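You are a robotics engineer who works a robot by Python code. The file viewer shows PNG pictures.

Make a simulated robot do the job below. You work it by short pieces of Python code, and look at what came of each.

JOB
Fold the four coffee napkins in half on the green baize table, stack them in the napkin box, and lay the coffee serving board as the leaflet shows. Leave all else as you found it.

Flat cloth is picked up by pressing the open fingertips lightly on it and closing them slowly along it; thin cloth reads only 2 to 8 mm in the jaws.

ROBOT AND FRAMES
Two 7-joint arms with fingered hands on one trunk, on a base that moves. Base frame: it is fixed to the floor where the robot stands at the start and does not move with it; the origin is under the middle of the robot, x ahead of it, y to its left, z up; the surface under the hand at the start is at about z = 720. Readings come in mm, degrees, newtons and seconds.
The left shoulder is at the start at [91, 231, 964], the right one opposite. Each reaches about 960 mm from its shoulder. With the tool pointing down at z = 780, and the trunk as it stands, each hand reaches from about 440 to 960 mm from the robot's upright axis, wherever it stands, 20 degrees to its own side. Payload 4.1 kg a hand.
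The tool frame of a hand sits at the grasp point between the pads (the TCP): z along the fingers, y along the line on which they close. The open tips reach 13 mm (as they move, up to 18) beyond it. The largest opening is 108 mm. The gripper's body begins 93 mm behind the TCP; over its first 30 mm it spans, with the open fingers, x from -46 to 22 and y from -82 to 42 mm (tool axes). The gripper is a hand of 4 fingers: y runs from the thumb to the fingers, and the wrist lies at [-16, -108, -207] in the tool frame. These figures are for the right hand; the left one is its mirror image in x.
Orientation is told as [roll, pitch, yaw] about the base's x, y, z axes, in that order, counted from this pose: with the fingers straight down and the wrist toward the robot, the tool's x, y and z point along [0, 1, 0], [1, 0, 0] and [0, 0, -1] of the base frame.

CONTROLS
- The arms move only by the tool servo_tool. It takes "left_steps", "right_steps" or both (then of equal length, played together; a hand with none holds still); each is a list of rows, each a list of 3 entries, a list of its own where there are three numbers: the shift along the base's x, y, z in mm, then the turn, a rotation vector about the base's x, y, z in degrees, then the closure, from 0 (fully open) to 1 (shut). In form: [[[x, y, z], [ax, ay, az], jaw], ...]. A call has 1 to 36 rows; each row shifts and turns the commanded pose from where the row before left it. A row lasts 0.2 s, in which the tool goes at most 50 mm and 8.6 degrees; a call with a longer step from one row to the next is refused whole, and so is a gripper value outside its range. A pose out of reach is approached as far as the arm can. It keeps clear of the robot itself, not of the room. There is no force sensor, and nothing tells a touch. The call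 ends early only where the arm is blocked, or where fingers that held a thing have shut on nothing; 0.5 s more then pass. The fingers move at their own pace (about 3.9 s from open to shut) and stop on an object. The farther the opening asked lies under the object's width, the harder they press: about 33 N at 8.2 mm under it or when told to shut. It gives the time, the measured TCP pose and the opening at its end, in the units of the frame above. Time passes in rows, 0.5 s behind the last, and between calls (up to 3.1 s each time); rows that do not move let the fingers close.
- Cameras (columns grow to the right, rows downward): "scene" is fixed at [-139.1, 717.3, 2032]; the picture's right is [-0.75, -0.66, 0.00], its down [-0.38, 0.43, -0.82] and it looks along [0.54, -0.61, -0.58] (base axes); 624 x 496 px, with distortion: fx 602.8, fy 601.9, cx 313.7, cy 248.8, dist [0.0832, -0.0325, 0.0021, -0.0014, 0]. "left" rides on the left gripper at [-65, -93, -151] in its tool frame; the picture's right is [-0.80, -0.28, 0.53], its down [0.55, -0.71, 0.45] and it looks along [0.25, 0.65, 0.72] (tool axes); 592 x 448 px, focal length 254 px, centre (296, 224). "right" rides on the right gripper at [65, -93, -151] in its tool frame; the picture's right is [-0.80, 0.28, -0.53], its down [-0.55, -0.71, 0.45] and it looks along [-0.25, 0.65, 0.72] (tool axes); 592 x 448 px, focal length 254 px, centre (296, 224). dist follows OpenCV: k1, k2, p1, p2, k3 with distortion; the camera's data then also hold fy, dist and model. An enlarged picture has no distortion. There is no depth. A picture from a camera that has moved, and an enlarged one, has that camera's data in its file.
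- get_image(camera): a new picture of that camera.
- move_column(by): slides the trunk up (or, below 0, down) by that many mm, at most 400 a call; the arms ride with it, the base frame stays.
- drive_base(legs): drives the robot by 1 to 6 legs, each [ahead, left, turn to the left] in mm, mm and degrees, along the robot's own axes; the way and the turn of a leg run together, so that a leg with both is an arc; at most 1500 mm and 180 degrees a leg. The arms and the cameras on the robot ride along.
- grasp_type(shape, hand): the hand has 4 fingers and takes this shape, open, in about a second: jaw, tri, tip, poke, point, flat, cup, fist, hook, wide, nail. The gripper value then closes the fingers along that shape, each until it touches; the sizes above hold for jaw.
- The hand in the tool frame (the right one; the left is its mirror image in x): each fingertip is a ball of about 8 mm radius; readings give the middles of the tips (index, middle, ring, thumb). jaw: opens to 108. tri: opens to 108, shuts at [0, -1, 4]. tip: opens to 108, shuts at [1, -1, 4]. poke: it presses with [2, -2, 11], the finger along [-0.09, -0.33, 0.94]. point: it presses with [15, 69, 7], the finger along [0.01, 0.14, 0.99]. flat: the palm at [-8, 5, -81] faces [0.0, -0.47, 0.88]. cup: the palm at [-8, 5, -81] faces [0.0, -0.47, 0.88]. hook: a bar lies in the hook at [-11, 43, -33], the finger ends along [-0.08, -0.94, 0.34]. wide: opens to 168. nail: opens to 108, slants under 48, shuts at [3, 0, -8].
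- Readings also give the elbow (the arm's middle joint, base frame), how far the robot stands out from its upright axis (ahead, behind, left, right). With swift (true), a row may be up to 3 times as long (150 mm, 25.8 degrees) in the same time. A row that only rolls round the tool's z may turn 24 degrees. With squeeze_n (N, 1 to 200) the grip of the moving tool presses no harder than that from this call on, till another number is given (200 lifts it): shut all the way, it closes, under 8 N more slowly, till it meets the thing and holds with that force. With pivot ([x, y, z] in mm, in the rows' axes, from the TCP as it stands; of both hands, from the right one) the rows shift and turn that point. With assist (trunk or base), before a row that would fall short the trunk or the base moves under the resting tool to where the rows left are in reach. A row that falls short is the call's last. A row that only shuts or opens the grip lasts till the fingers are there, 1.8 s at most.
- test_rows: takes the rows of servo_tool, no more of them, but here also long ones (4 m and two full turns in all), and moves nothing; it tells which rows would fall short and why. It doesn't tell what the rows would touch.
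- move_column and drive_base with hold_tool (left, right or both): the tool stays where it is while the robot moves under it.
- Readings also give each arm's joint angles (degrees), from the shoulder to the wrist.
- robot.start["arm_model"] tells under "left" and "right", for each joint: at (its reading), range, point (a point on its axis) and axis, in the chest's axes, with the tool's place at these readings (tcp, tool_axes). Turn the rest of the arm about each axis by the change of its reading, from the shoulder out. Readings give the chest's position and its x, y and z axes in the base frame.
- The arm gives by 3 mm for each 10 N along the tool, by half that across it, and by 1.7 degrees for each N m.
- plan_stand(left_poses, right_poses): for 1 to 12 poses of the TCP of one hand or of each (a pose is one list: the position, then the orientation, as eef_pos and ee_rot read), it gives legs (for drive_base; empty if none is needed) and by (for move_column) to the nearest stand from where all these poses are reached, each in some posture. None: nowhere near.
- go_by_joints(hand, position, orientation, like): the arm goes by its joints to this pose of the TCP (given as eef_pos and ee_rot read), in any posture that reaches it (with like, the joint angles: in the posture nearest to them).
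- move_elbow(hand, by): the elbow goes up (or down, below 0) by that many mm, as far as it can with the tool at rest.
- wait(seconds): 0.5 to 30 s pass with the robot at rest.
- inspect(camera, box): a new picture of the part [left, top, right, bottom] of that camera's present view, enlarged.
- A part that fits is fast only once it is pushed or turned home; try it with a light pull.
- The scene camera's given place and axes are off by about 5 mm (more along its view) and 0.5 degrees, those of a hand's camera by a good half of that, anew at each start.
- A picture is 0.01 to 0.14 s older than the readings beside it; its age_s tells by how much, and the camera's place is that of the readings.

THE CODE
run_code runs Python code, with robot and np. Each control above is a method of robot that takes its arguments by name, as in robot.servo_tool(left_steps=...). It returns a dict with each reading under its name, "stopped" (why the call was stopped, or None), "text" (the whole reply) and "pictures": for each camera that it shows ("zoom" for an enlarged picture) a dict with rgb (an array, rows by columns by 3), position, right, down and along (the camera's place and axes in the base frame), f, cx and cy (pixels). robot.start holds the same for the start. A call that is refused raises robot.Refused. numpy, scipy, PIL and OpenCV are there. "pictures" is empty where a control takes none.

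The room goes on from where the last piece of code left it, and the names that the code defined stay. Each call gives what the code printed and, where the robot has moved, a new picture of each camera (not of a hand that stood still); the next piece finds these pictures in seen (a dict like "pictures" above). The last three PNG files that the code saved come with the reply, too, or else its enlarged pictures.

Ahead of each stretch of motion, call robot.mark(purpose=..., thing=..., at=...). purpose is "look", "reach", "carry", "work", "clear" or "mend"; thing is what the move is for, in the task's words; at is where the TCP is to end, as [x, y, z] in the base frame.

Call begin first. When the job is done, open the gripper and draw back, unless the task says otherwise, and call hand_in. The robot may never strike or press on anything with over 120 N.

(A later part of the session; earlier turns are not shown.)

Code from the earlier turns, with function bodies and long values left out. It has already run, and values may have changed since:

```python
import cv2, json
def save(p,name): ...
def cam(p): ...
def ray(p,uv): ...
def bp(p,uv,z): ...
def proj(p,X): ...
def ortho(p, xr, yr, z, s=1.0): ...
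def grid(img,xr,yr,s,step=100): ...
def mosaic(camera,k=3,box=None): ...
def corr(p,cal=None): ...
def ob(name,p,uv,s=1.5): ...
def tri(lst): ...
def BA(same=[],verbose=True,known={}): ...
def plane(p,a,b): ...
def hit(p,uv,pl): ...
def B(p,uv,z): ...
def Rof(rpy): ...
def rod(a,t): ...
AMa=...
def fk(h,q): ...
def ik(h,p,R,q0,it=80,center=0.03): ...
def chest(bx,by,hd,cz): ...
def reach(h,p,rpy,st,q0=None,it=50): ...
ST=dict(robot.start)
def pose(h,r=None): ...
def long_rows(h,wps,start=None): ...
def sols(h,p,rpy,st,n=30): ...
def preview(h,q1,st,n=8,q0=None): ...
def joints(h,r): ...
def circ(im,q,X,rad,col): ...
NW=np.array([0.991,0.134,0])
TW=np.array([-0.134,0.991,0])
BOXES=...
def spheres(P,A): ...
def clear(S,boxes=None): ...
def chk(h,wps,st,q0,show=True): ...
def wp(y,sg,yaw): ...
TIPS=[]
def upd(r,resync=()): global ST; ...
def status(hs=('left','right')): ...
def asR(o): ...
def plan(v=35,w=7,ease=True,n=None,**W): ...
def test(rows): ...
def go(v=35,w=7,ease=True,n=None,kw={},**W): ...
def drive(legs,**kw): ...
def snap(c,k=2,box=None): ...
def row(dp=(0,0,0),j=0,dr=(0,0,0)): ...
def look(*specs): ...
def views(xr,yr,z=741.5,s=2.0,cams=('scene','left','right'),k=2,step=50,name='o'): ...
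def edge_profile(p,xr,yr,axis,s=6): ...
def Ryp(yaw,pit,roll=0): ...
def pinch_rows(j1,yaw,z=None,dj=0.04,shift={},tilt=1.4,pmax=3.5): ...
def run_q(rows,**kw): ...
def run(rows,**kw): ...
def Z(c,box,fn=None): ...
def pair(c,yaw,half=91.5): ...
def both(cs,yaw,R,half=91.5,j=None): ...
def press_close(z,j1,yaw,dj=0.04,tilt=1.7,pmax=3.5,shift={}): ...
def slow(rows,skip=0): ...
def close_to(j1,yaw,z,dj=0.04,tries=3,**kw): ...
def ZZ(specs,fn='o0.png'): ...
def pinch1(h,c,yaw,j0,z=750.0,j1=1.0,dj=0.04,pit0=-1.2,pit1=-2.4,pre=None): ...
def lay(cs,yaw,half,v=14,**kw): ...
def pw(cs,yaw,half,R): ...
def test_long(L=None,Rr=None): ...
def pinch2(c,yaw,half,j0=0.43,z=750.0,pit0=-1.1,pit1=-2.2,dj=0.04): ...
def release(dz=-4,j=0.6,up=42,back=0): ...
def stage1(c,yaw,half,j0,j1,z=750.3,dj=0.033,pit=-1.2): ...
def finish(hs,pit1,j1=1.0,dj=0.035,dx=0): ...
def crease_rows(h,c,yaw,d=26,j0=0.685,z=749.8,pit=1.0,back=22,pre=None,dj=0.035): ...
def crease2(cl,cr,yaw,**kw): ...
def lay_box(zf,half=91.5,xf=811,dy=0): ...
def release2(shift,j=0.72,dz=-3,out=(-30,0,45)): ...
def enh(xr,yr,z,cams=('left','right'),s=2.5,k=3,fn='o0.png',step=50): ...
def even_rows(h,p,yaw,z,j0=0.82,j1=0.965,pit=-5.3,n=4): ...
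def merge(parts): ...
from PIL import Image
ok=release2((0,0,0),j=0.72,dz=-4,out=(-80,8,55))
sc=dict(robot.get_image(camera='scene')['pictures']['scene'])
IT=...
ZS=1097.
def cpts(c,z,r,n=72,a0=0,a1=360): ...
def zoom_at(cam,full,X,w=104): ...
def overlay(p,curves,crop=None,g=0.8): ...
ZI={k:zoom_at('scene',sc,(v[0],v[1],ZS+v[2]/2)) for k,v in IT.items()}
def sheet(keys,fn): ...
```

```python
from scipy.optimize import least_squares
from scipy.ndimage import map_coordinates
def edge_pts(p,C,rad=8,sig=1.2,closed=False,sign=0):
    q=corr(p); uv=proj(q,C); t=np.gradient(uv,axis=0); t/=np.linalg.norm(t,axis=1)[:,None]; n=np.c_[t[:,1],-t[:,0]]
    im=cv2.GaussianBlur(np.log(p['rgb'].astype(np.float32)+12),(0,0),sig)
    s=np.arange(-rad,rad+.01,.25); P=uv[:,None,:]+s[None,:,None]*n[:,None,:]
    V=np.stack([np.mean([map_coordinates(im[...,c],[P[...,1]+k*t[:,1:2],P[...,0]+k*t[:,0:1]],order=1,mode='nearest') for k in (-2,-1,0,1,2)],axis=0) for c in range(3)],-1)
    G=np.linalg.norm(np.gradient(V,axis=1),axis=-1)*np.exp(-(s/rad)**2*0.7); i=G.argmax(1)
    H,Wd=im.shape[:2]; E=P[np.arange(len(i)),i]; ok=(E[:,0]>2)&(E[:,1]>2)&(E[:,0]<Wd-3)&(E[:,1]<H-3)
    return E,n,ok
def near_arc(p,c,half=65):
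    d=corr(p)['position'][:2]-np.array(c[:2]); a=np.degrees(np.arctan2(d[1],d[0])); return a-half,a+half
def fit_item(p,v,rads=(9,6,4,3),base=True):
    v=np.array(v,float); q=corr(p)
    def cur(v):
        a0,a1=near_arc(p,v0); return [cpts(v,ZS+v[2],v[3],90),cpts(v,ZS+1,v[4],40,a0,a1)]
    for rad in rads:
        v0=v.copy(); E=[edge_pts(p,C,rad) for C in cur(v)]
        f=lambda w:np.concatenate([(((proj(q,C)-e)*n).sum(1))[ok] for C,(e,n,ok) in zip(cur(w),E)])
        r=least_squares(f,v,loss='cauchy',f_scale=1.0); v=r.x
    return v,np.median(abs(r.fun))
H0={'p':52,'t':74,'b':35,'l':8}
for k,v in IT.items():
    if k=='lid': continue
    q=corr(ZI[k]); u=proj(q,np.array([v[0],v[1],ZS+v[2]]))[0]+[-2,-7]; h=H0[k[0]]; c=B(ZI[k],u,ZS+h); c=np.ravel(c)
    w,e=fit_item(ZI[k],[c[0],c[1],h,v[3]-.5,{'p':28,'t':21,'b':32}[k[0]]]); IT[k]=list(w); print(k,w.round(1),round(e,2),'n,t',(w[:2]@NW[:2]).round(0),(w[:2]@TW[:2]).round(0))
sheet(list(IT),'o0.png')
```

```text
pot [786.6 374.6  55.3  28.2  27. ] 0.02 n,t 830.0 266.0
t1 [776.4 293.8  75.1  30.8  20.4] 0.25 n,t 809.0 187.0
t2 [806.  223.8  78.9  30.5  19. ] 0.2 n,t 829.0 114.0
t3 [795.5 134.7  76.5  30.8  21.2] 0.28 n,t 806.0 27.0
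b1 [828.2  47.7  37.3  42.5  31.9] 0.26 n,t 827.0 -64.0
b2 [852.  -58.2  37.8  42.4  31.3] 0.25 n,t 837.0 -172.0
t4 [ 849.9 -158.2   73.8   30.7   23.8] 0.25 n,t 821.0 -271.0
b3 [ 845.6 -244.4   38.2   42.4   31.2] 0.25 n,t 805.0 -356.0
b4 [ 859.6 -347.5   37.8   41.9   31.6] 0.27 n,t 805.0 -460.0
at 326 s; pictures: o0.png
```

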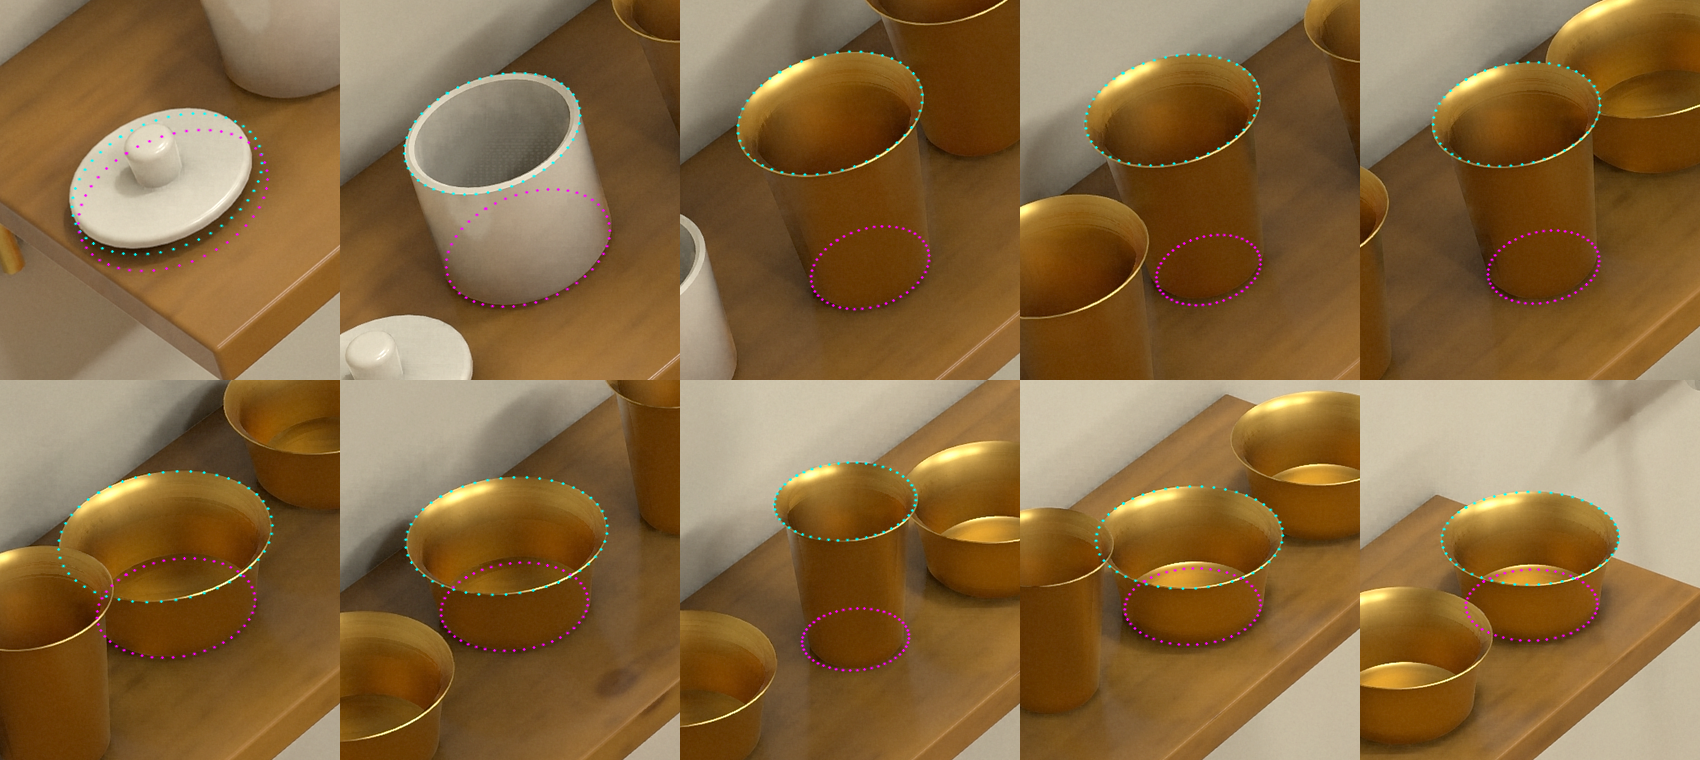

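```python
for h in ('left','right'):
    print(h,AMa[h]['rg'].round(0).tolist())
    q=np.array(ST[h+'_joint angles']); tp,tR,P,A=fk(h,q)
    print(((P-tp)@tR).round(0)); print((A@tR).round(2))
import collections
d=collections.defaultdict(list)
for h,sh,j,g,t in TIPS:
    if h=='right': d[(sh,round(j,2))].append((g,t))
for k in sorted(d): print(k,d[k][-1])
```

```text
left [[-66.0, 170.0], [-23.0, 147.0], [-147.0, 147.0], [2.0, 144.0], [-164.0, 164.0], [-115.0, 115.0], [-172.0, 172.0]]
[[ 387. -600. -164.]
 [ 449. -568. -187.]
 [ 423. -458. -203.]
 [ 333. -206. -238.]
 [ 245. -139. -243.]
 [  16. -108. -207.]
 [  16.  -75. -163.]]
[[-0.95 -0.16  0.28]
 [-0.25 -0.19 -0.95]
 [ 0.22 -0.96  0.14]
 [ 0.05  0.15  0.99]
 [ 0.93 -0.36  0.01]
 [ 0.3   0.76 -0.57]
 [ 0.   -0.6  -0.8 ]]
right [[-66.0, 170.0], [-23.0, 147.0], [-147.0, 147.0], [2.0, 144.0], [-164.0, 164.0], [-115.0, 115.0], [-172.0, 172.0]]
[[ 237. -634. -167.]
 [ 168. -618. -188.]
 [  69. -567. -215.]
 [-149. -418. -272.]
 [-111. -319. -244.]
 [ -16. -108. -207.]
 [ -16.  -75. -163.]]
[[-0.95 -0.09 -0.31]
 [-0.3  -0.07  0.95]
 [-0.86  0.45 -0.24]
 [ 0.33  0.13 -0.94]
 [ 0.59  0.75  0.31]
 [-0.57  0.65 -0.49]
 [ 0.    0.6   0.8 ]]
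('jaw', 0.0) (108.1, [[9.0, 60.3, 3.9], [-9.1, 62.7, 4.5], [-28.1, 61.8, 0.5], [-6.4, -61.6, 2.6]])
('jaw', 0.05) (102.3, [[9.0, 59.4, 4.9], [-9.4, 58.2, 3.4], [-28.0, 58.8, 1.5], [-7.5, -58.6, 2.7]])
('jaw', 0.12) (93.8, [[8.7, 54.2, 4.0], [-10.4, 54.4, 4.0], [-28.0, 55.6, 0.9], [-5.2, -54.9, 3.1]])
('jaw', 0.25) (94.9, [[8.7, 54.2, 4.0], [-10.4, 54.4, 4.0], [-28.0, 55.6, 0.9], [-7.1, -55.9, 2.4]])
('jaw', 0.35) (56.1, [[9.3, 37.0, 3.6], [-8.3, 37.5, 3.6], [-27.9, 37.8, 0.5], [-3.9, -38.0, 3.3]])
('jaw', 0.4) (65.3, [[9.0, 40.0, 3.8], [-10.0, 40.1, 4.0], [-28.1, 40.7, -0.2], [-3.8, -40.0, 2.6]])
('jaw', 0.43) (59.8, [[8.2, 38.4, 4.2], [-9.9, 38.9, 4.9], [-28.3, 39.2, 0.2], [-3.4, -38.6, 3.2]])
('jaw', 0.5) (49.0, [[8.6, 33.7, 3.8], [-9.9, 33.7, 4.4], [-28.0, 34.3, -0.7], [-2.7, -34.0, 3.7]])
('jaw', 0.55) (48.3, [[9.2, 32.1, 3.3], [-9.5, 31.5, 4.5], [-27.9, 31.6, -0.9], [-3.0, -31.9, 3.0]])
('jaw', 0.58) (40.8, [[9.0, 30.4, 5.0], [-10.7, 30.2, 5.4], [-27.6, 31.2, 1.1], [-3.0, -30.1, 3.6]])
('jaw', 0.6) (44.5, [[8.9, 28.7, 4.8], [-10.0, 28.4, 4.1], [-27.8, 29.8, 0.4], [-3.0, -30.5, 2.1]])
('jaw', 0.65) (45.2, [[9.2, 26.0, 3.8], [-10.2, 26.4, 4.0], [-26.7, 26.8, 1.5], [-3.3, -33.6, 2.8]])
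('jaw', 0.68) (32.6, [[9.1, 24.9, 5.2], [-10.0, 24.5, 4.4], [-28.0, 25.4, 0.7], [-1.5, -25.5, 2.9]])
('jaw', 0.69) (33.0, [[8.7, 24.1, 4.9], [-9.9, 24.0, 4.6], [-27.9, 24.8, 0.9], [-2.2, -24.9, 2.3]])
('jaw', 0.7) (32.6, [[7.3, 24.0, 4.5], [-9.9, 24.0, 4.2], [-27.0, 24.4, -0.8], [-2.3, -25.6, 3.2]])
('jaw', 0.72) (27.9, [[7.9, 23.1, 4.5], [-9.9, 23.3, 3.8], [-27.3, 23.0, 0.2], [-0.6, -24.2, 3.9]])
('jaw', 0.79) (21.8, [[9.1, 17.5, 3.3], [-9.9, 20.1, 4.1], [-27.5, 18.9, 0.0], [0.1, -16.1, 2.2]])
('jaw', 0.8) (23.1, [[7.6, 15.6, 4.1], [-9.2, 18.1, 3.8], [-28.7, 19.4, 0.7], [0.2, -16.2, 1.7]])
('jaw', 0.85) (13.3, [[9.3, 15.2, 3.6], [-10.1, 14.8, 4.0], [-26.8, 16.7, 0.0], [0.9, -9.7, 2.0]])
('jaw', 0.96) (4.4, [[7.3, 9.1, 4.4], [-10.0, 8.1, 3.6], [-26.9, 7.8, 0.4], [2.4, -5.2, 1.2]])
('jaw', 1.0) (7.5, [[7.9, 9.3, 4.6], [-10.1, 11.9, 3.8], [-27.7, 6.0, 0.3], [2.9, -4.5, -0.5]])
at 326 s; pictures: none, as the robot has not moved
```

```python
qA=np.array([96,23,-80,62,-120,71,-109.]); qB=np.array([91,62,-99,99,56,-45,72.])
def best(h,p,rpy,st,q0):
    q,e,m,P=reach(h,p,rpy,st,q0,70)
    c,Rc=chest(*st); tp,tR,P,A=fk(h,q); cl=clear(spheres(P@Rc.T+c,A@Rc.T))
    return (int(m) if e<2 else -1,cl[0]),q
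TL=[('pot',(787,375,1139),[0,-12,7]),('lid',(760,440,1121),[0,-12,7]),('t1',(776,294,1156),[0,-18,7]),('t3',(795,135,1156),[0,-18,7]),('b1',(828,48,1125),[0,-15,7]),('c',(499,-278,800),[0,-12,-20]),('FL',(583,-202,815),[0,-18,-20]),('NL',(404,-216,815),[0,-18,-20]),('FR',(595,-343,815),[0,-18,-20]),('NR',(416,-357,815),[0,-18,-20])]
TR=[('t3',(795,135,1156),[0,-18,7]),('b1',(828,48,1125),[0,-15,7]),('b2',(852,-58,1125),[0,-15,50]),('t4',(848,-156,1156),[0,-18,7]),('b3',(846,-244,1125),[0,-15,7]),('b4',(860,-347,1125),[0,-12,7]),('FL',(583,-202,785),[0,-15,7]),('NL',(404,-216,785),[0,-15,20]),('FR',(595,-343,785),[0,-15,7]),('NR',(416,-357,785),[0,-15,20])]
for h,T in (('left',TL),('right',TR)):
    print(h,[t[0] for t in T])
    for cz in (940,1040,1140,1240,1340):
        for nm,q0 in (('A',qA),('B',qB)):
            print(cz,nm,[best(h,p,rpy,(4,-11,-0.5,cz),q0)[0] for _,p,rpy in T])
```

```text
left ['pot', 'lid', 't1', 't3', 'b1', 'c', 'FL', 'NL', 'FR', 'NR']
940 A [(3, 92), (0, 128), (19, 48), (30, 6), (28, 25), (32, 161), (39, 164), (30, 165), (24, 164), (19, 165)]
940 B [(44, 87), (45, 128), (44, 48), (40, 40), (40, 50), (33, 149), (30, 141), (11, 163), (25, 140), (20, 163)]
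1040 A [(13, 92), (8, 128), (30, 48), (43, -5), (42, 15), (25, 161), (29, 164), (24, 165), (18, 164), (11, 165)]
1040 B [(51, 92), (54, 128), (47, 48), (43, 40), (43, 50), (28, 149), (34, 140), (15, 163), (20, 140), (13, 163)]
1140 A [(22, 92), (15, 128), (41, 48), (52, -11), (52, 10), (18, 161), (21, 164), (14, 165), (11, 164), (4, 165)]
1140 B [(49, 92), (47, 128), (39, 48), (45, 40), (45, 50), (23, 147), (36, 140), (12, 159), (15, 140), (8, 161)]
1240 A [(31, 92), (23, 128), (46, 37), (43, -16), (48, 4), (11, 161), (13, 164), (8, 165), (4, 164), (-1, 166)]
1240 B [(46, 92), (44, 128), (37, 48), (42, 40), (46, 50), (19, 145), (32, 139), (21, 137), (9, 140), (5, 162)]
1340 A [(41, 92), (33, 128), (33, 24), (33, -18), (41, -8), (5, 161), (7, 164), (4, 165), (-1, 163), (-1, 159)]
1340 B [(47, 92), (46, 128), (38, 48), (44, 40), (48, 50), (15, 145), (26, 139), (24, 160), (-1, 137), (2, 162)]
right ['t3', 'b1', 'b2', 't4', 'b3', 'b4', 'FL', 'NL', 'FR', 'NR']
940 A [(-1, 43), (8, 41), (-1, 55), (2, 33), (-1, 76), (-1, 106), (16, 140), (-1, 159), (25, 140), (5, 143)]
940 B [(28, 40), (42, 50), (-1, 43), (51, 33), (52, 76), (36, 107), (2, 120), (-1, 148), (9, 120), (-1, 143)]
1040 A [(31, 4), (28, 25), (-1, 47), (15, 28), (7, 76), (-1, 134), (17, 140), (-1, 130), (25, 140), (1, 143)]
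1040 B [(41, 40), (50, 50), (44, 42), (57, 33), (60, 76), (58, 121), (8, 120), (-1, 97), (15, 120), (3, 143)]
1140 A [(41, -6), (40, 17), (-1, 42), (26, 16), (15, 76), (-1, 134), (3, 140), (0, 142), (15, 140), (14, 143)]
1140 B [(42, 40), (51, 50), (59, 47), (58, 33), (58, 76), (62, 132), (18, 120), (-1, 141), (25, 120), (14, 143)]
1240 A [(40, -13), (48, 11), (-1, 42), (38, 4), (24, 76), (-1, 134), (-1, 143), (1, 142), (10, 140), (14, 143)]
1240 B [(41, 40), (49, 50), (61, 48), (55, 33), (55, 76), (60, 134), (32, 120), (15, 142), (39, 121), (27, 143)]
1340 A [(36, -16), (44, 3), (-1, 41), (46, -8), (33, 76), (-1, 134), (-1, 153), (0, 142), (6, 140), (11, 143)]
1340 B [(38, 40), (46, 50), (58, 46), (57, 33), (58, 76), (59, 134), (50, 121), (34, 142), (57, 121), (45, 143)]
at 326 s; pictures: none, as the robot has not moved
```

```python
def besty(h,p,pit,yaws,st,q0):
    o=[]
    for y in yaws:
        (m,c),q=best(h,p,[0,pit,y],st,q0); o.append((min(m,30)+min(c,30),m,c,y))
    return max(o)[1:]
TL=[('pot',(787,375,1139),-12,(-20,7)),('lid',(760,440,1121),-12,(-20,7)),('t1',(776,294,1156),-18,(-15,7)),('t2',(808,222,1156),-22,(-15,7)),('t3',(795,135,1156),-22,(-15,7)),('c',(499,-278,800),-12,(-50,-25,0)),('FL',(583,-202,815),-22,(-50,-25,0)),('NL',(404,-216,815),-22,(-50,-25,0)),('FR',(595,-343,815),-22,(-50,-25,0))]
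TR=[('t3',(795,135,1156),-22,(7,25)),('b1',(828,48,1125),-15,(7,40)),('b2',(852,-58,1125),-15,(60,)),('t4',(848,-156,1156),-22,(7,)),('b4',(860,-347,1125),-12,(7,)),('FL',(583,-202,785),-15,(7,35,60)),('NL',(404,-216,785),-15,(7,35,60)),('FR',(595,-343,785),-15,(7,35,60)),('NR',(416,-357,785),-15,(7,35,60))]
for h,T,brs in (('left',TL,(('A',qA),('B',qB))),('right',TR,(('B',qB),))):
    print(h,[t[0] for t in T])
    for bx,by in ((4,-11),(-30,-100)):
      for cz in (1100,1200,1300):
        for nm,q0 in brs:
            print(bx,by,cz,nm,[besty(h,p,pit,ys,(bx,by,-0.5,cz),q0) for _,p,pit,ys in T])
```

```text
left ['pot', 'lid', 't1', 't2', 't3', 'c', 'FL', 'NL', 'FR']
4 -11 1100 A [(18, 92, 7), (12, 128, 7), (36, 48, 7), (10, 45, -15), (25, 14, -15), (25, 161, -50), (22, 155, 0), (16, 156, -25), (20, 155, -50)]
4 -11 1100 B [(61, 114, -20), (59, 128, -20), (46, 80, -15), (48, 44, -15), (44, 56, 7), (34, 145, -50), (38, 125, -25), (18, 126, -50), (28, 125, -50)]
4 -11 1200 A [(27, 92, 7), (20, 128, 7), (47, 42, 7), (19, 45, -15), (38, 4, -15), (15, 161, -25), (15, 155, 0), (9, 156, -25), (9, 155, -50)]
4 -11 1200 B [(54, 114, -20), (55, 128, -20), (40, 80, -15), (43, 44, -15), (41, 46, -15), (30, 146, -50), (43, 125, -50), (30, 127, -50), (22, 125, -50)]
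4 -11 1300 A [(37, 92, 7), (29, 128, 7), (38, 29, 7), (36, 38, -15), (31, -2, 7), (9, 161, -25), (9, 155, 0), (4, 156, -25), (1, 155, -50)]
4 -11 1300 B [(52, 114, -20), (53, 128, -20), (40, 80, -15), (44, 44, -15), (41, 56, 7), (26, 146, -50), (38, 125, -50), (36, 127, -50), (15, 125, -50)]
-30 -100 1100 A [(-1, 104, -20), (-1, 128, 7), (19, 48, 7), (30, 14, 7), (43, 12, 7), (25, 161, 0), (29, 155, 0), (17, 160, 0), (21, 155, -25)]
-30 -100 1100 B [(61, 86, 7), (61, 128, 7), (62, 78, -15), (60, 44, -15), (53, 46, -15), (31, 146, -50), (35, 126, -50), (12, 121, -25), (40, 126, -50)]
-30 -100 1200 A [(4, 92, 7), (-1, 128, 7), (29, 48, 7), (43, 3, 7), (14, 24, -15), (19, 161, 0), (22, 155, 0), (11, 160, 0), (13, 155, -25)]
-30 -100 1200 B [(60, 92, 7), (60, 128, 7), (55, 80, -15), (55, 44, -15), (48, 46, -15), (41, 146, -50), (46, 126, -50), (25, 113, -25), (35, 126, -50)]
-30 -100 1300 A [(9, 92, 7), (-1, 128, 7), (41, 48, 7), (-1, 44, -15), (28, 12, -15), (13, 161, 0), (16, 155, 0), (8, 160, 0), (8, 155, -50)]
-30 -100 1300 B [(59, 99, -20), (59, 128, 7), (53, 80, -15), (55, 44, -15), (49, 46, -15), (39, 147, -50), (48, 125, -50), (40, 146, -25), (28, 125, -50)]
right ['t3', 'b1', 'b2', 't4', 'b4', 'FL', 'NL', 'FR', 'NR']
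4 -11 1100 B [(49, 49, 25), (55, 48, 40), (40, 30, 60), (58, 49, 7), (63, 128, 7), (27, 134, 60), (9, 123, 60), (40, 133, 60), (18, 141, 35)]
4 -11 1200 B [(48, 49, 25), (56, 48, 40), (51, 31, 60), (53, 49, 7), (60, 134, 7), (40, 128, 60), (20, 126, 60), (46, 135, 60), (30, 140, 60)]
4 -11 1300 B [(46, 49, 25), (53, 48, 40), (53, 29, 60), (54, 49, 7), (59, 134, 7), (56, 127, 60), (36, 127, 60), (59, 121, 35), (46, 140, 60)]
-30 -100 1100 B [(28, 49, 25), (27, 50, 7), (-1, 38, 60), (61, 49, 7), (60, 132, 7), (31, 132, 60), (7, 126, 60), (32, 135, 60), (16, 137, 60)]
-30 -100 1200 B [(30, 49, 25), (36, 48, 40), (-1, 30, 60), (61, 49, 7), (61, 134, 7), (44, 128, 60), (19, 128, 60), (44, 135, 60), (27, 138, 60)]
-30 -100 1300 B [(28, 49, 25), (35, 48, 40), (-1, 26, 60), (58, 49, 7), (60, 134, 7), (55, 126, 60), (36, 127, 60), (58, 120, 35), (43, 139, 60)]
at 326 s; pictures: none, as the robot has not moved
```

```python
qL=np.array(ST['left_joint angles']);qR=np.array(ST['right_joint angles'])
def flipchk(h,q0,q1,st,n=12,show=False):
    c,Rc=chest(*st); mn=(1e9,);zmin=1e9
    for s in np.linspace(0,1,n+1):
        tp,tR,P,A=fk(h,q0+(q1-q0)*s); T=Rc@tp+c; Rt=Rc@tR
        S=spheres(P@Rc.T+c,A@Rc.T)+[(T+Rt@np.array(v),r) for v,r in (((0,55,0),35),((0,-55,0),25),((0,0,-90),70),((-65 if h=='left' else 65,-93,-151),30))]
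        cl=clear(S,dict(BOXES,items=([760,-505,1097],[880,365,1175]),leaf=([690,-300,1417],[950,163,1700]))); mn=min(mn,cl)
        if show: print('  ',T.round(0),Rt[:,2].round(2),'wrist',(Rc@P[5]+c).round(0),'elb',(Rc@P[3]+c).round(0),cl)
    return mn
for cz,dz in ((938,0),(1268,330)):
    st=(4,-11,-0.5,cz)
    for p0 in ((560,-120,900),(500,-50,900)):
        q0,e,m,P=reach('left',np.array(p0)+[0,0,dz],[0,-10,5],st,qL,70)
        for p1,rpy in (((560,370,880),[0,-12,7]),((620,360,880),[0,-12,7]),((500,300,880),[0,-25,7])):
            q1,e1,m1,P1=reach('left',np.array(p1)+[0,0,dz],rpy,st,qB,70)
            print(cz,p0,p1,int(m),int(m1),round(e1),q0.round(0),q1.round(0),flipchk('left',q0,q1,st))
```

```text
938 (560, -120, 900) (560, 370, 880) 35 3 0 [ 126.   29.  -92.   96. -101.   79.  -80.] [ 89. 105. -86. 140.  54. -59.  78.] (39, 'shelf', 10)
938 (560, -120, 900) (620, 360, 880) 35 12 0 [ 126.   29.  -92.   96. -101.   79.  -80.] [ 89.  96. -86. 131.  54. -59.  77.] (6, 'shelf', 10)
938 (560, -120, 900) (500, 300, 880) 35 0 157 [ 126.   29.  -92.   96. -101.   79.  -80.] [ 83. 110. -87. 144.  26. -69.  99.] (32, 'shelf', 10)
938 (500, -50, 900) (560, 370, 880) 30 3 0 [ 128.   39.  -92.  114. -100.   81.  -71.] [ 89. 105. -86. 140.  54. -59.  78.] (54, 'shelf', 10)
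938 (500, -50, 900) (620, 360, 880) 30 12 0 [ 128.   39.  -92.  114. -100.   81.  -71.] [ 89.  96. -86. 131.  54. -59.  77.] (24, 'shelf', 10)
938 (500, -50, 900) (500, 300, 880) 30 0 157 [ 128.   39.  -92.  114. -100.   81.  -71.] [ 83. 110. -87. 144.  26. -69.  99.] (48, 'shelf', 10)
1268 (560, -120, 900) (560, 370, 880) 35 3 0 [ 126.   29.  -92.   96. -101.   79.  -80.] [ 89. 105. -86. 140.  54. -59.  78.] (-9, 'upper', 10)
1268 (560, -120, 900) (620, 360, 880) 35 12 0 [ 126.   29.  -92.   96. -101.   79.  -80.] [ 89.  96. -86. 131.  54. -59.  77.] (-35, 'upper', 10)
1268 (560, -120, 900) (500, 300, 880) 35 0 157 [ 126.   29.  -92.   96. -101.   79.  -80.] [ 83. 110. -87. 144.  26. -69.  99.] (-8, 'upper', 10)
1268 (500, -50, 900) (560, 370, 880) 30 3 0 [ 128.   39.  -92.  114. -100.   81.  -71.] [ 89. 105. -86. 140.  54. -59.  78.] (12, 'upper', 10)
1268 (500, -50, 900) (620, 360, 880) 30 12 0 [ 128.   39.  -92.  114. -100.   81.  -71.] [ 89.  96. -86. 131.  54. -59.  77.] (-14, 'upper', 10)
1268 (500, -50, 900) (500, 300, 880) 30 0 157 [ 128.   39.  -92.  114. -100.   81.  -71.] [ 83. 110. -87. 144.  26. -69.  99.] (1, 'upper', 10)
at 326 s; pictures: none, as the robot has not moved
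```

```python
robot.mark(purpose='reach',thing='white pot on the shelf',at=[600,-140,1205])
W=dict(left=[((670,-150,890),Ryp(7,-9),0.55),((600,-140,965),Ryp(7,-12),0.33)],
       right=[((705,-333,865),Ryp(7,-9),0.42),((662,-335,915),Ryp(7,-12),0.10)])
rows=plan(v=35,**W)
if test(rows):
    ok=run_q(rows); print(ok); status()
    pre={c:snap(c,3) for c in ('left','right')}
    r=robot.move_column(by=240); upd(r,('left','right')); status()
```

```text
14 rows: every row is in reach
True
left [ 599.4 -139.9  966. ] [0.0, -12.2, 7.1] d [-0.6  0.1  1. ] [ 0.  -0.2  0.1] gap 73.1 tips [[-8.8, 44.9, 3.7], [10.2, 44.5, 4.2], [27.2, 43.9, 1.4], [4.8, -44.0, 2.6]] q [118, 26, -74, 84, -110, 93, -92]
right [ 661.2 -335.   916. ] [0.1, -12.0, 7.0] d [-0.8 -0.   1. ] [0.1 0.  0. ] gap 97.2 tips [[9.2, 57.5, 4.7], [-9.7, 55.7, 3.4], [-28.2, 57.3, 0.3], [-7.0, -56.6, 2.2]] q [98, 89, -88, 122, 66, -52, 61]
t 330.1 base [4.4, -10.9, -0.5] chest [5.1, -14.2, 937.4] stopped None
left [ 599.7 -140.  1205.4] [0.0, -12.2, 7.1] d [0. 0. 0.] [0. 0. 0.] gap 73.1 tips [[-8.8, 44.9, 3.7], [10.2, 44.5, 4.2], [27.2, 43.9, 1.4], [4.8, -44.0, 2.6]] q [118, 26, -74, 84, -110, 94, -92]
right [ 661.6 -335.3 1155.1] [0.1, -12.0, 7.0] d [0. 0. 0.] [0. 0. 0.] gap 97.2 tips [[9.2, 57.5, 4.7], [-9.7, 55.7, 3.4], [-28.2, 57.3, 0.3], [-7.0, -56.6, 2.2]] q [99, 89, -90, 123, 66, -51, 62]
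t 333.5 base [4.4, -10.9, -0.5] chest [6.3, -14.8, 1176.7] stopped None
at 334 s; pictures: scene, right, left, 2054_zoom.png, 2055_zoom.png, 2056_zoom.png
```

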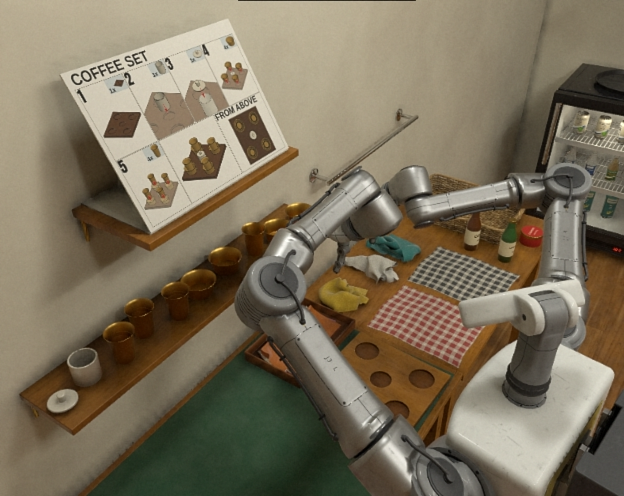

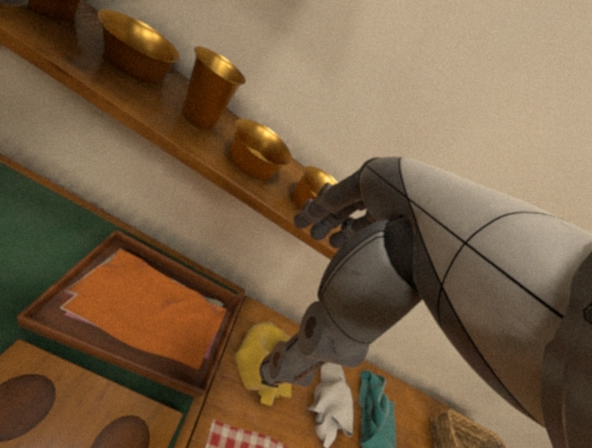

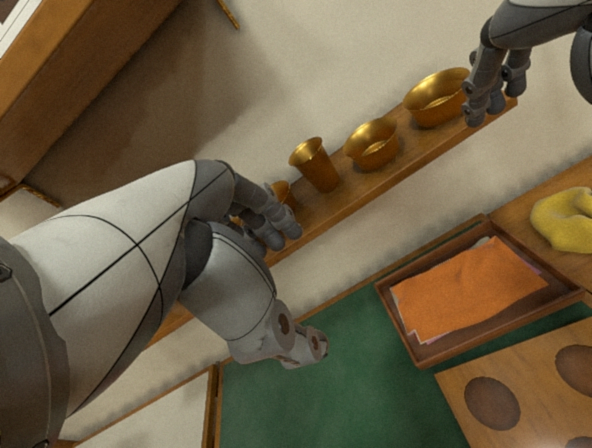

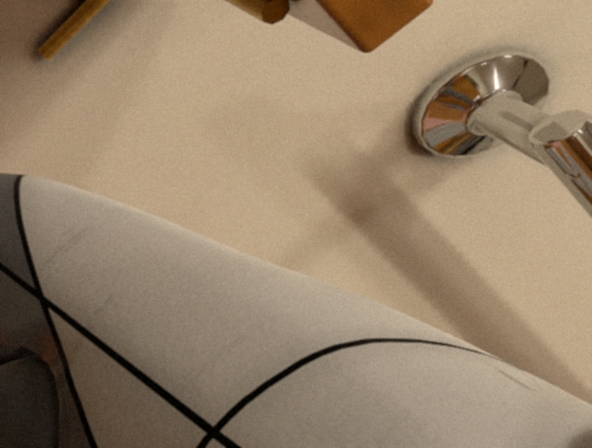

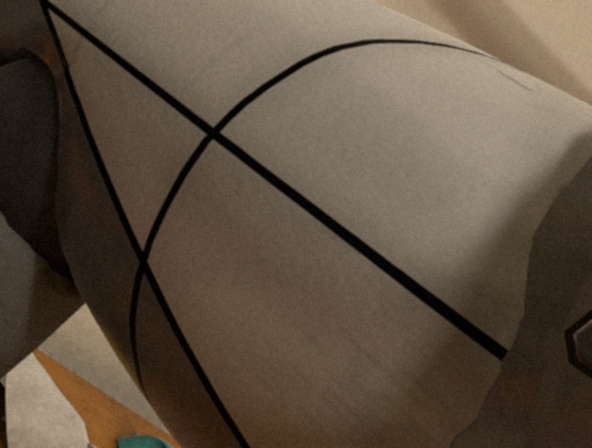

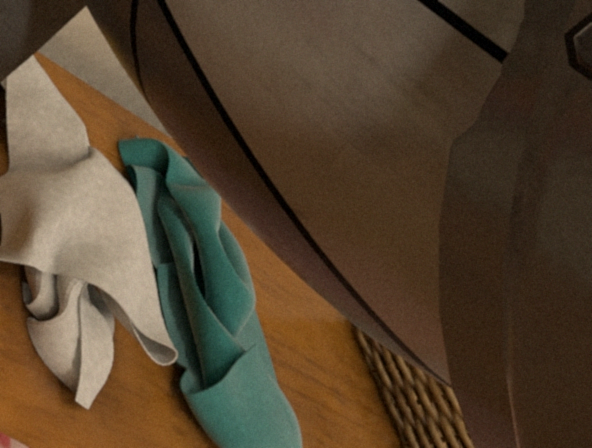

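```python
v1={c:snap(c,4) for c in ('left','right')}
def tool_ortho(p,h,x,yr=(-110,100),zr=(-150,20),s=3.0,P=None):
    T,R=P or pose(h); q=corr(p)
    ys=np.arange(yr[0],yr[1],1/s); zs=np.arange(zr[0],zr[1],1/s); Y,Zz=np.meshgrid(ys,zs)
    X=T+np.stack([np.full_like(Y,x),Y,Zz],-1).reshape(-1,3)@R.T
    uv=proj(q,X).reshape(Y.shape+(2,)).astype('float32')
    im=cv2.remap(p['rgb'],uv[...,0],uv[...,1],cv2.INTER_LINEAR); im=np.clip((im/255.)**0.6*255*1.15,0,255).astype('uint8').copy()
    for y in range(int(np.ceil(yr[0]/20))*20,yr[1],20):
        u=int((y-yr[0])*s); cv2.line(im,(u,0),(u,im.shape[0]),(0,255,255),1); cv2.putText(im,str(y),(u+2,12),0,0.4,(255,255,255))
    for z in range(int(np.ceil(zr[0]/20))*20,zr[1],20):
        u=int((z-zr[0])*s); cv2.line(im,(0,u),(im.shape[1],u),(0,255,255),1); cv2.putText(im,str(z),(2,u-2),0,0.4,(255,255,255))
    return im
Image.fromarray(np.hstack([tool_ortho(v1['left'],'right',14),tool_ortho(v1['right'],'right',14),tool_ortho(v1['left'],'left',-14)])).save('o0.png')
ims=[]
for c,ks in (('left',['b2','t4','b3']),('right',['b2','t4','b3'])):
    for k in ks:
        v=IT[k]; p=v1[c]; im=overlay(p,[(cpts(v,ZS+v[2],v[3],48),(0,255,255)),(cpts(v,ZS,v[4],48),(255,0,255))])
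        u=proj(corr(p),np.array([v[0],v[1],ZS+v[2]/2]))[0]; x0=int(max(0,u[0]-200)); y0=int(max(0,u[1]-190)); ims.append(im[y0:y0+380,x0:x0+400])
Image.fromarray(np.vstack([np.hstack(ims[:3]),np.hstack(ims[3:])])).save('o1.png')
```

```text
at 334 s; pictures: o0.png, o1.png
```

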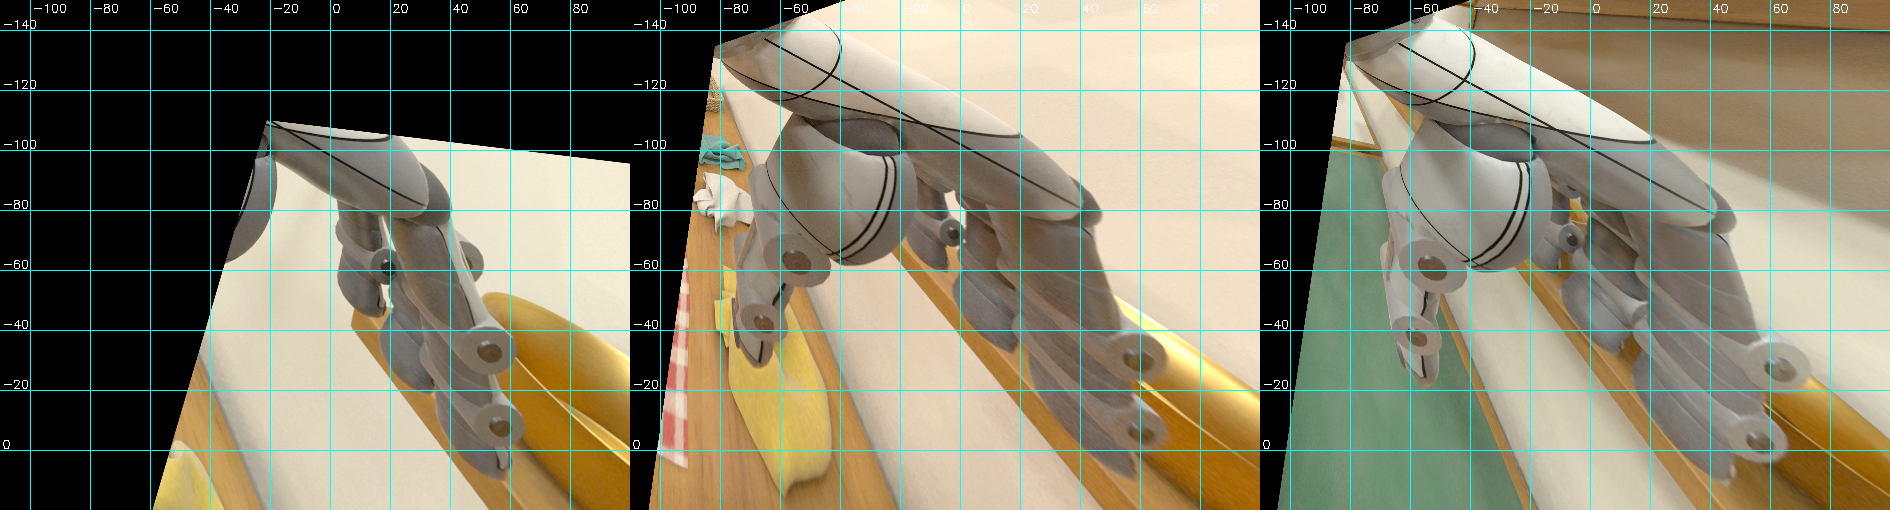

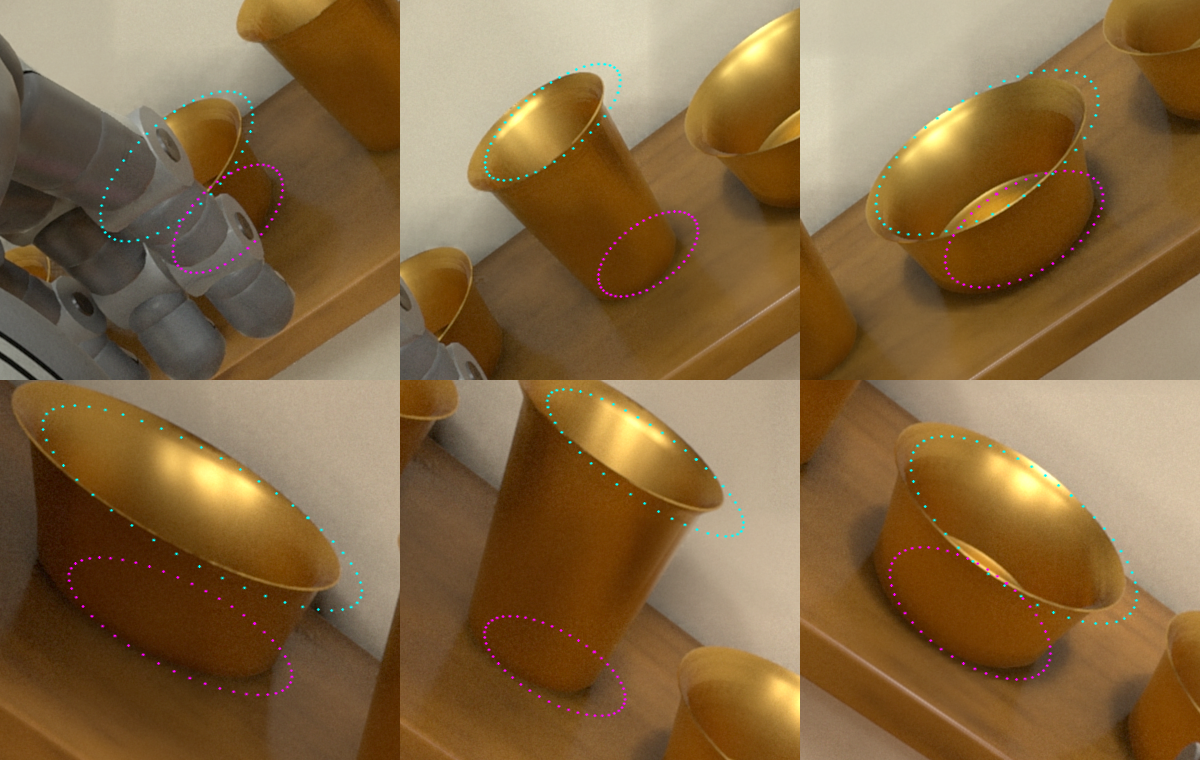

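```python
def fit_rim(ps,v,rads=(14,9,5,3),fix={},masks=None,n=120,wts=None,sig=1.2):
    v=np.array(v,float); qs=[corr(p) for p in ps]; free=[i for i in range(4) if i not in fix]
    for i,x in fix.items(): v[i]=x
    for rad in rads:
        C=cpts(v,v[2],v[3],n); E=[edge_pts(p,C,rad,sig) for p in ps]
        sc_=[np.linalg.norm(v[:3]-q['position'])/q['f']*(1 if wts is None else wts[i]) for i,q in enumerate(qs)]
        mk=[np.ones(n,bool) if masks is None or masks[i] is None else masks[i](E[i][0]) for i in range(len(ps))]
        def parts(u):
            w=v.copy(); w[free]=u; C=cpts(w,w[2],w[3],n)
            return [(((proj(q,C)-e)*nn).sum(1))[ok&m]*s for q,(e,nn,ok),s,m in zip(qs,E,sc_,mk)]
        r=least_squares(lambda u:np.concatenate(parts(u)),v[free],loss='cauchy',f_scale=0.3 if rad<8 else 1.0); v[free]=r.x
    return v,[round(float(np.median(abs(x))),2) for x in parts(r.x)]
def show_fit(items,fn='o1.png',w=400,hh=380,cols=4):
    ims=[]
    for p,curves in items:
        im=overlay(p,curves); u=proj(corr(p),curves[0][0]).mean(0); im=np.pad(im,((hh,hh),(w,w),(0,0)))
        x0=int(np.clip(u[0]+w/2,0,im.shape[1]-w)); y0=int(np.clip(u[1]+hh/2+20,0,im.shape[0]-hh)); ims.append(im[y0:y0+hh,x0:x0+w])
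    while len(ims)%cols: ims.append(np.zeros_like(ims[0]))
    Image.fromarray(np.vstack([np.hstack(ims[i:i+cols]) for i in range(0,len(ims),cols)])).save(fn)
CY=(0,255,255); MG=(255,0,255)
RIM={}; shw=[]
for k,cs in (('t4',('left','right')),('b3',('left','right')),('b2',('right',)),('b4',('left',))):
    v=IT[k]; q=corr(ZI[k]); u=proj(q,np.array([v[0],v[1],ZS+v[2]]))[0]; z0=1097+4+(76 if k[0]=='t' else 37.5); c=np.ravel(B(ZI[k],u,z0)); i0=[c[0],c[1],z0,v[3]]
    w1,e1=fit_rim([v1[c] for c in cs],i0,fix={} if len(cs)>1 else {3:42.2}); w2,e2=fit_rim([v1[c] for c in cs]+[ZI[k]],w1)
    print(k,'hand',w1.round(1),e1,'all',w2.round(1),e2); RIM[k]=w1
    shw+=[(v1[c],[(cpts(w1,w1[2],w1[3],48),CY)]) for c in cs]+[(ZI[k],[(cpts(w1,w1[2],w1[3],48),CY)])]
show_fit(shw,cols=5,w=380)
```

```text
t4 hand [ 839.5 -152.8 1176.2   30.4] [0.1, 0.09] all [ 841.2 -152.3 1175.6   30.5] [0.11, 0.09, 0.72]
b3 hand [ 839.1 -239.2 1138.8   41.5] [0.2, 0.17] all [ 839.1 -239.4 1139.1   41.3] [0.18, 0.14, 0.48]
b2 hand [ 846.7  -53.3 1137.3   42.2] [0.1] all [ 845.9  -54.1 1137.8   42.2] [0.09, 1.09]
b4 hand [ 859.9 -343.1 1134.5   42.2] [0.12] all [ 852.6 -340.7 1138.6   41.2] [0.15, 0.64]
at 334 s; pictures: o1.png
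```

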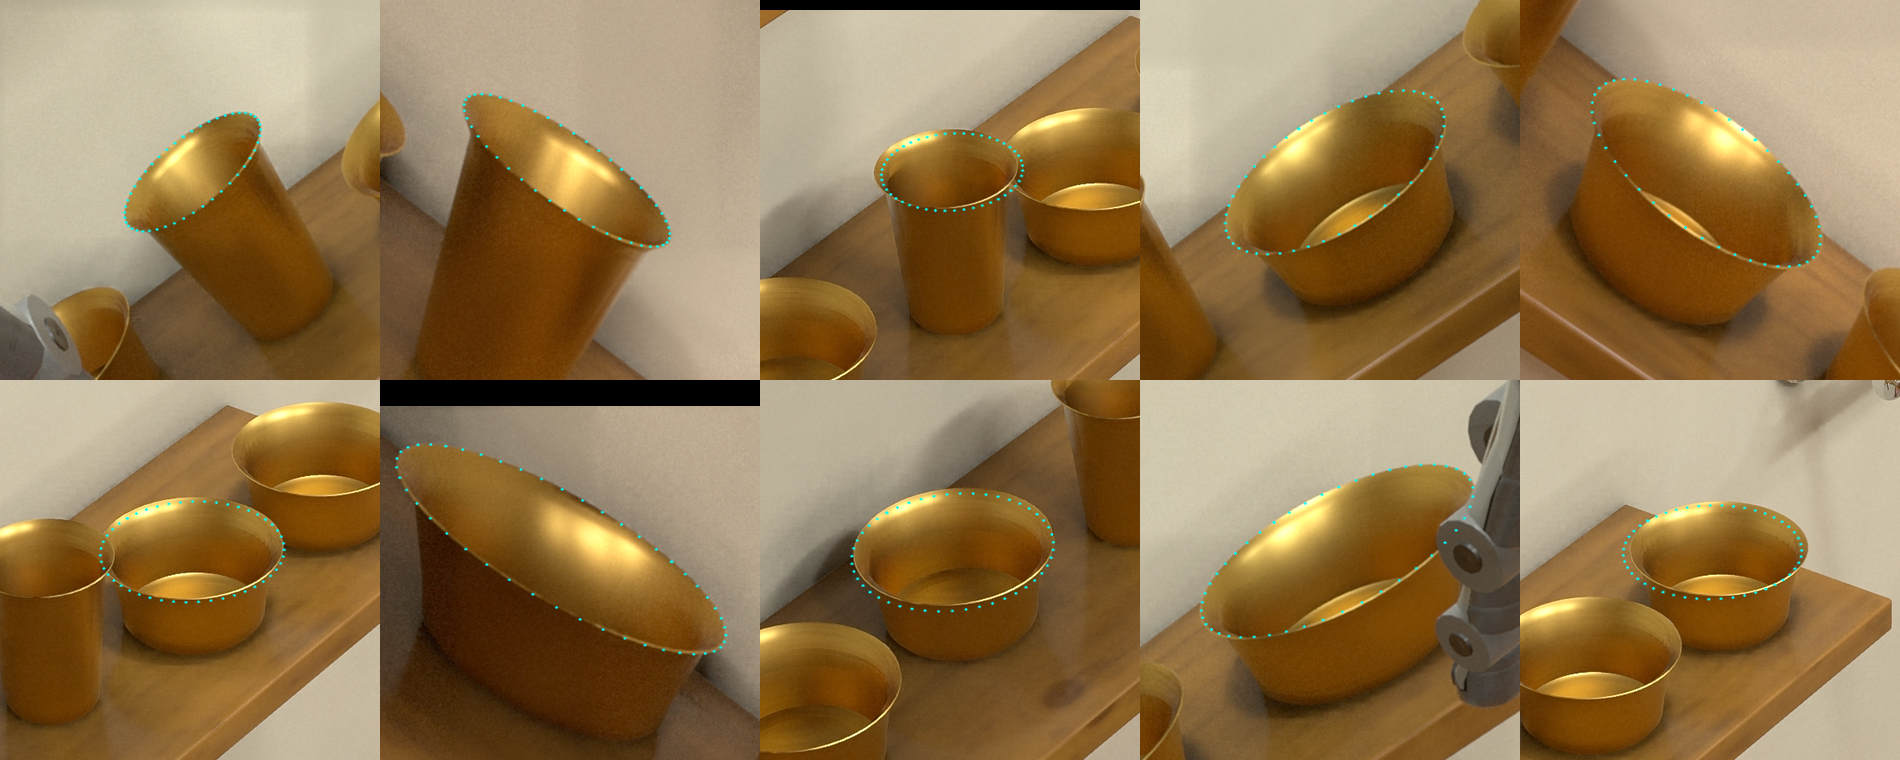

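```python
def ntz(n,t,z): return NW*n+TW*t+np.array([0,0,z])
def seg(a,b,n=60): return np.linspace(a,b,n)
s2=snap('scene',3)
ZS=1101.
cv_=[(seg(ntz(899.5,-512,ZS),ntz(899.5,370,ZS),150),CY),(seg(ntz(739,-512,ZS),ntz(739,370,ZS),150),MG),(seg(ntz(739,-512,ZS-16),ntz(739,370,ZS-16),150),MG),
     (seg(ntz(688,-300,1400),ntz(688,163,1400),100),CY),(seg(ntz(899.5,-300,1400),ntz(899.5,163,1400),100),MG),(seg(ntz(688,-300,1400),ntz(899.5,-300,1400),50),CY),(seg(ntz(688,163,1400),ntz(899.5,163,1400),50),CY),(seg(ntz(688,-300,1418),ntz(688,163,1418),100),CY)]
def ov2(p,curves,r=2):
    im=np.clip((p['rgb']/255.)**0.65*255*1.1,0,255).astype('uint8').copy(); q=corr(p)
    for C,col in curves:
        ok=(C-q['position'])@q['along']>20
        for u in proj(q,C[ok]) if ok.any() else []:
            if abs(u).max()<1e4: cv2.circle(im,(int(round(u[0])),int(round(u[1]))),r,col,-1)
    return im
print(v1['left']['rgb'].shape)
Image.fromarray(ov2(v1['left'],cv_)[:1150,:2200]).save('o0.png')
Image.fromarray(ov2(v1['right'],cv_)[:1100,:1500]).save('o1.png')
Image.fromarray(ov2(pre['left'],cv_)).save('o2.png')
```

```text
(1792, 2368, 3)
at 334 s; pictures: o1.png, o2.png
```

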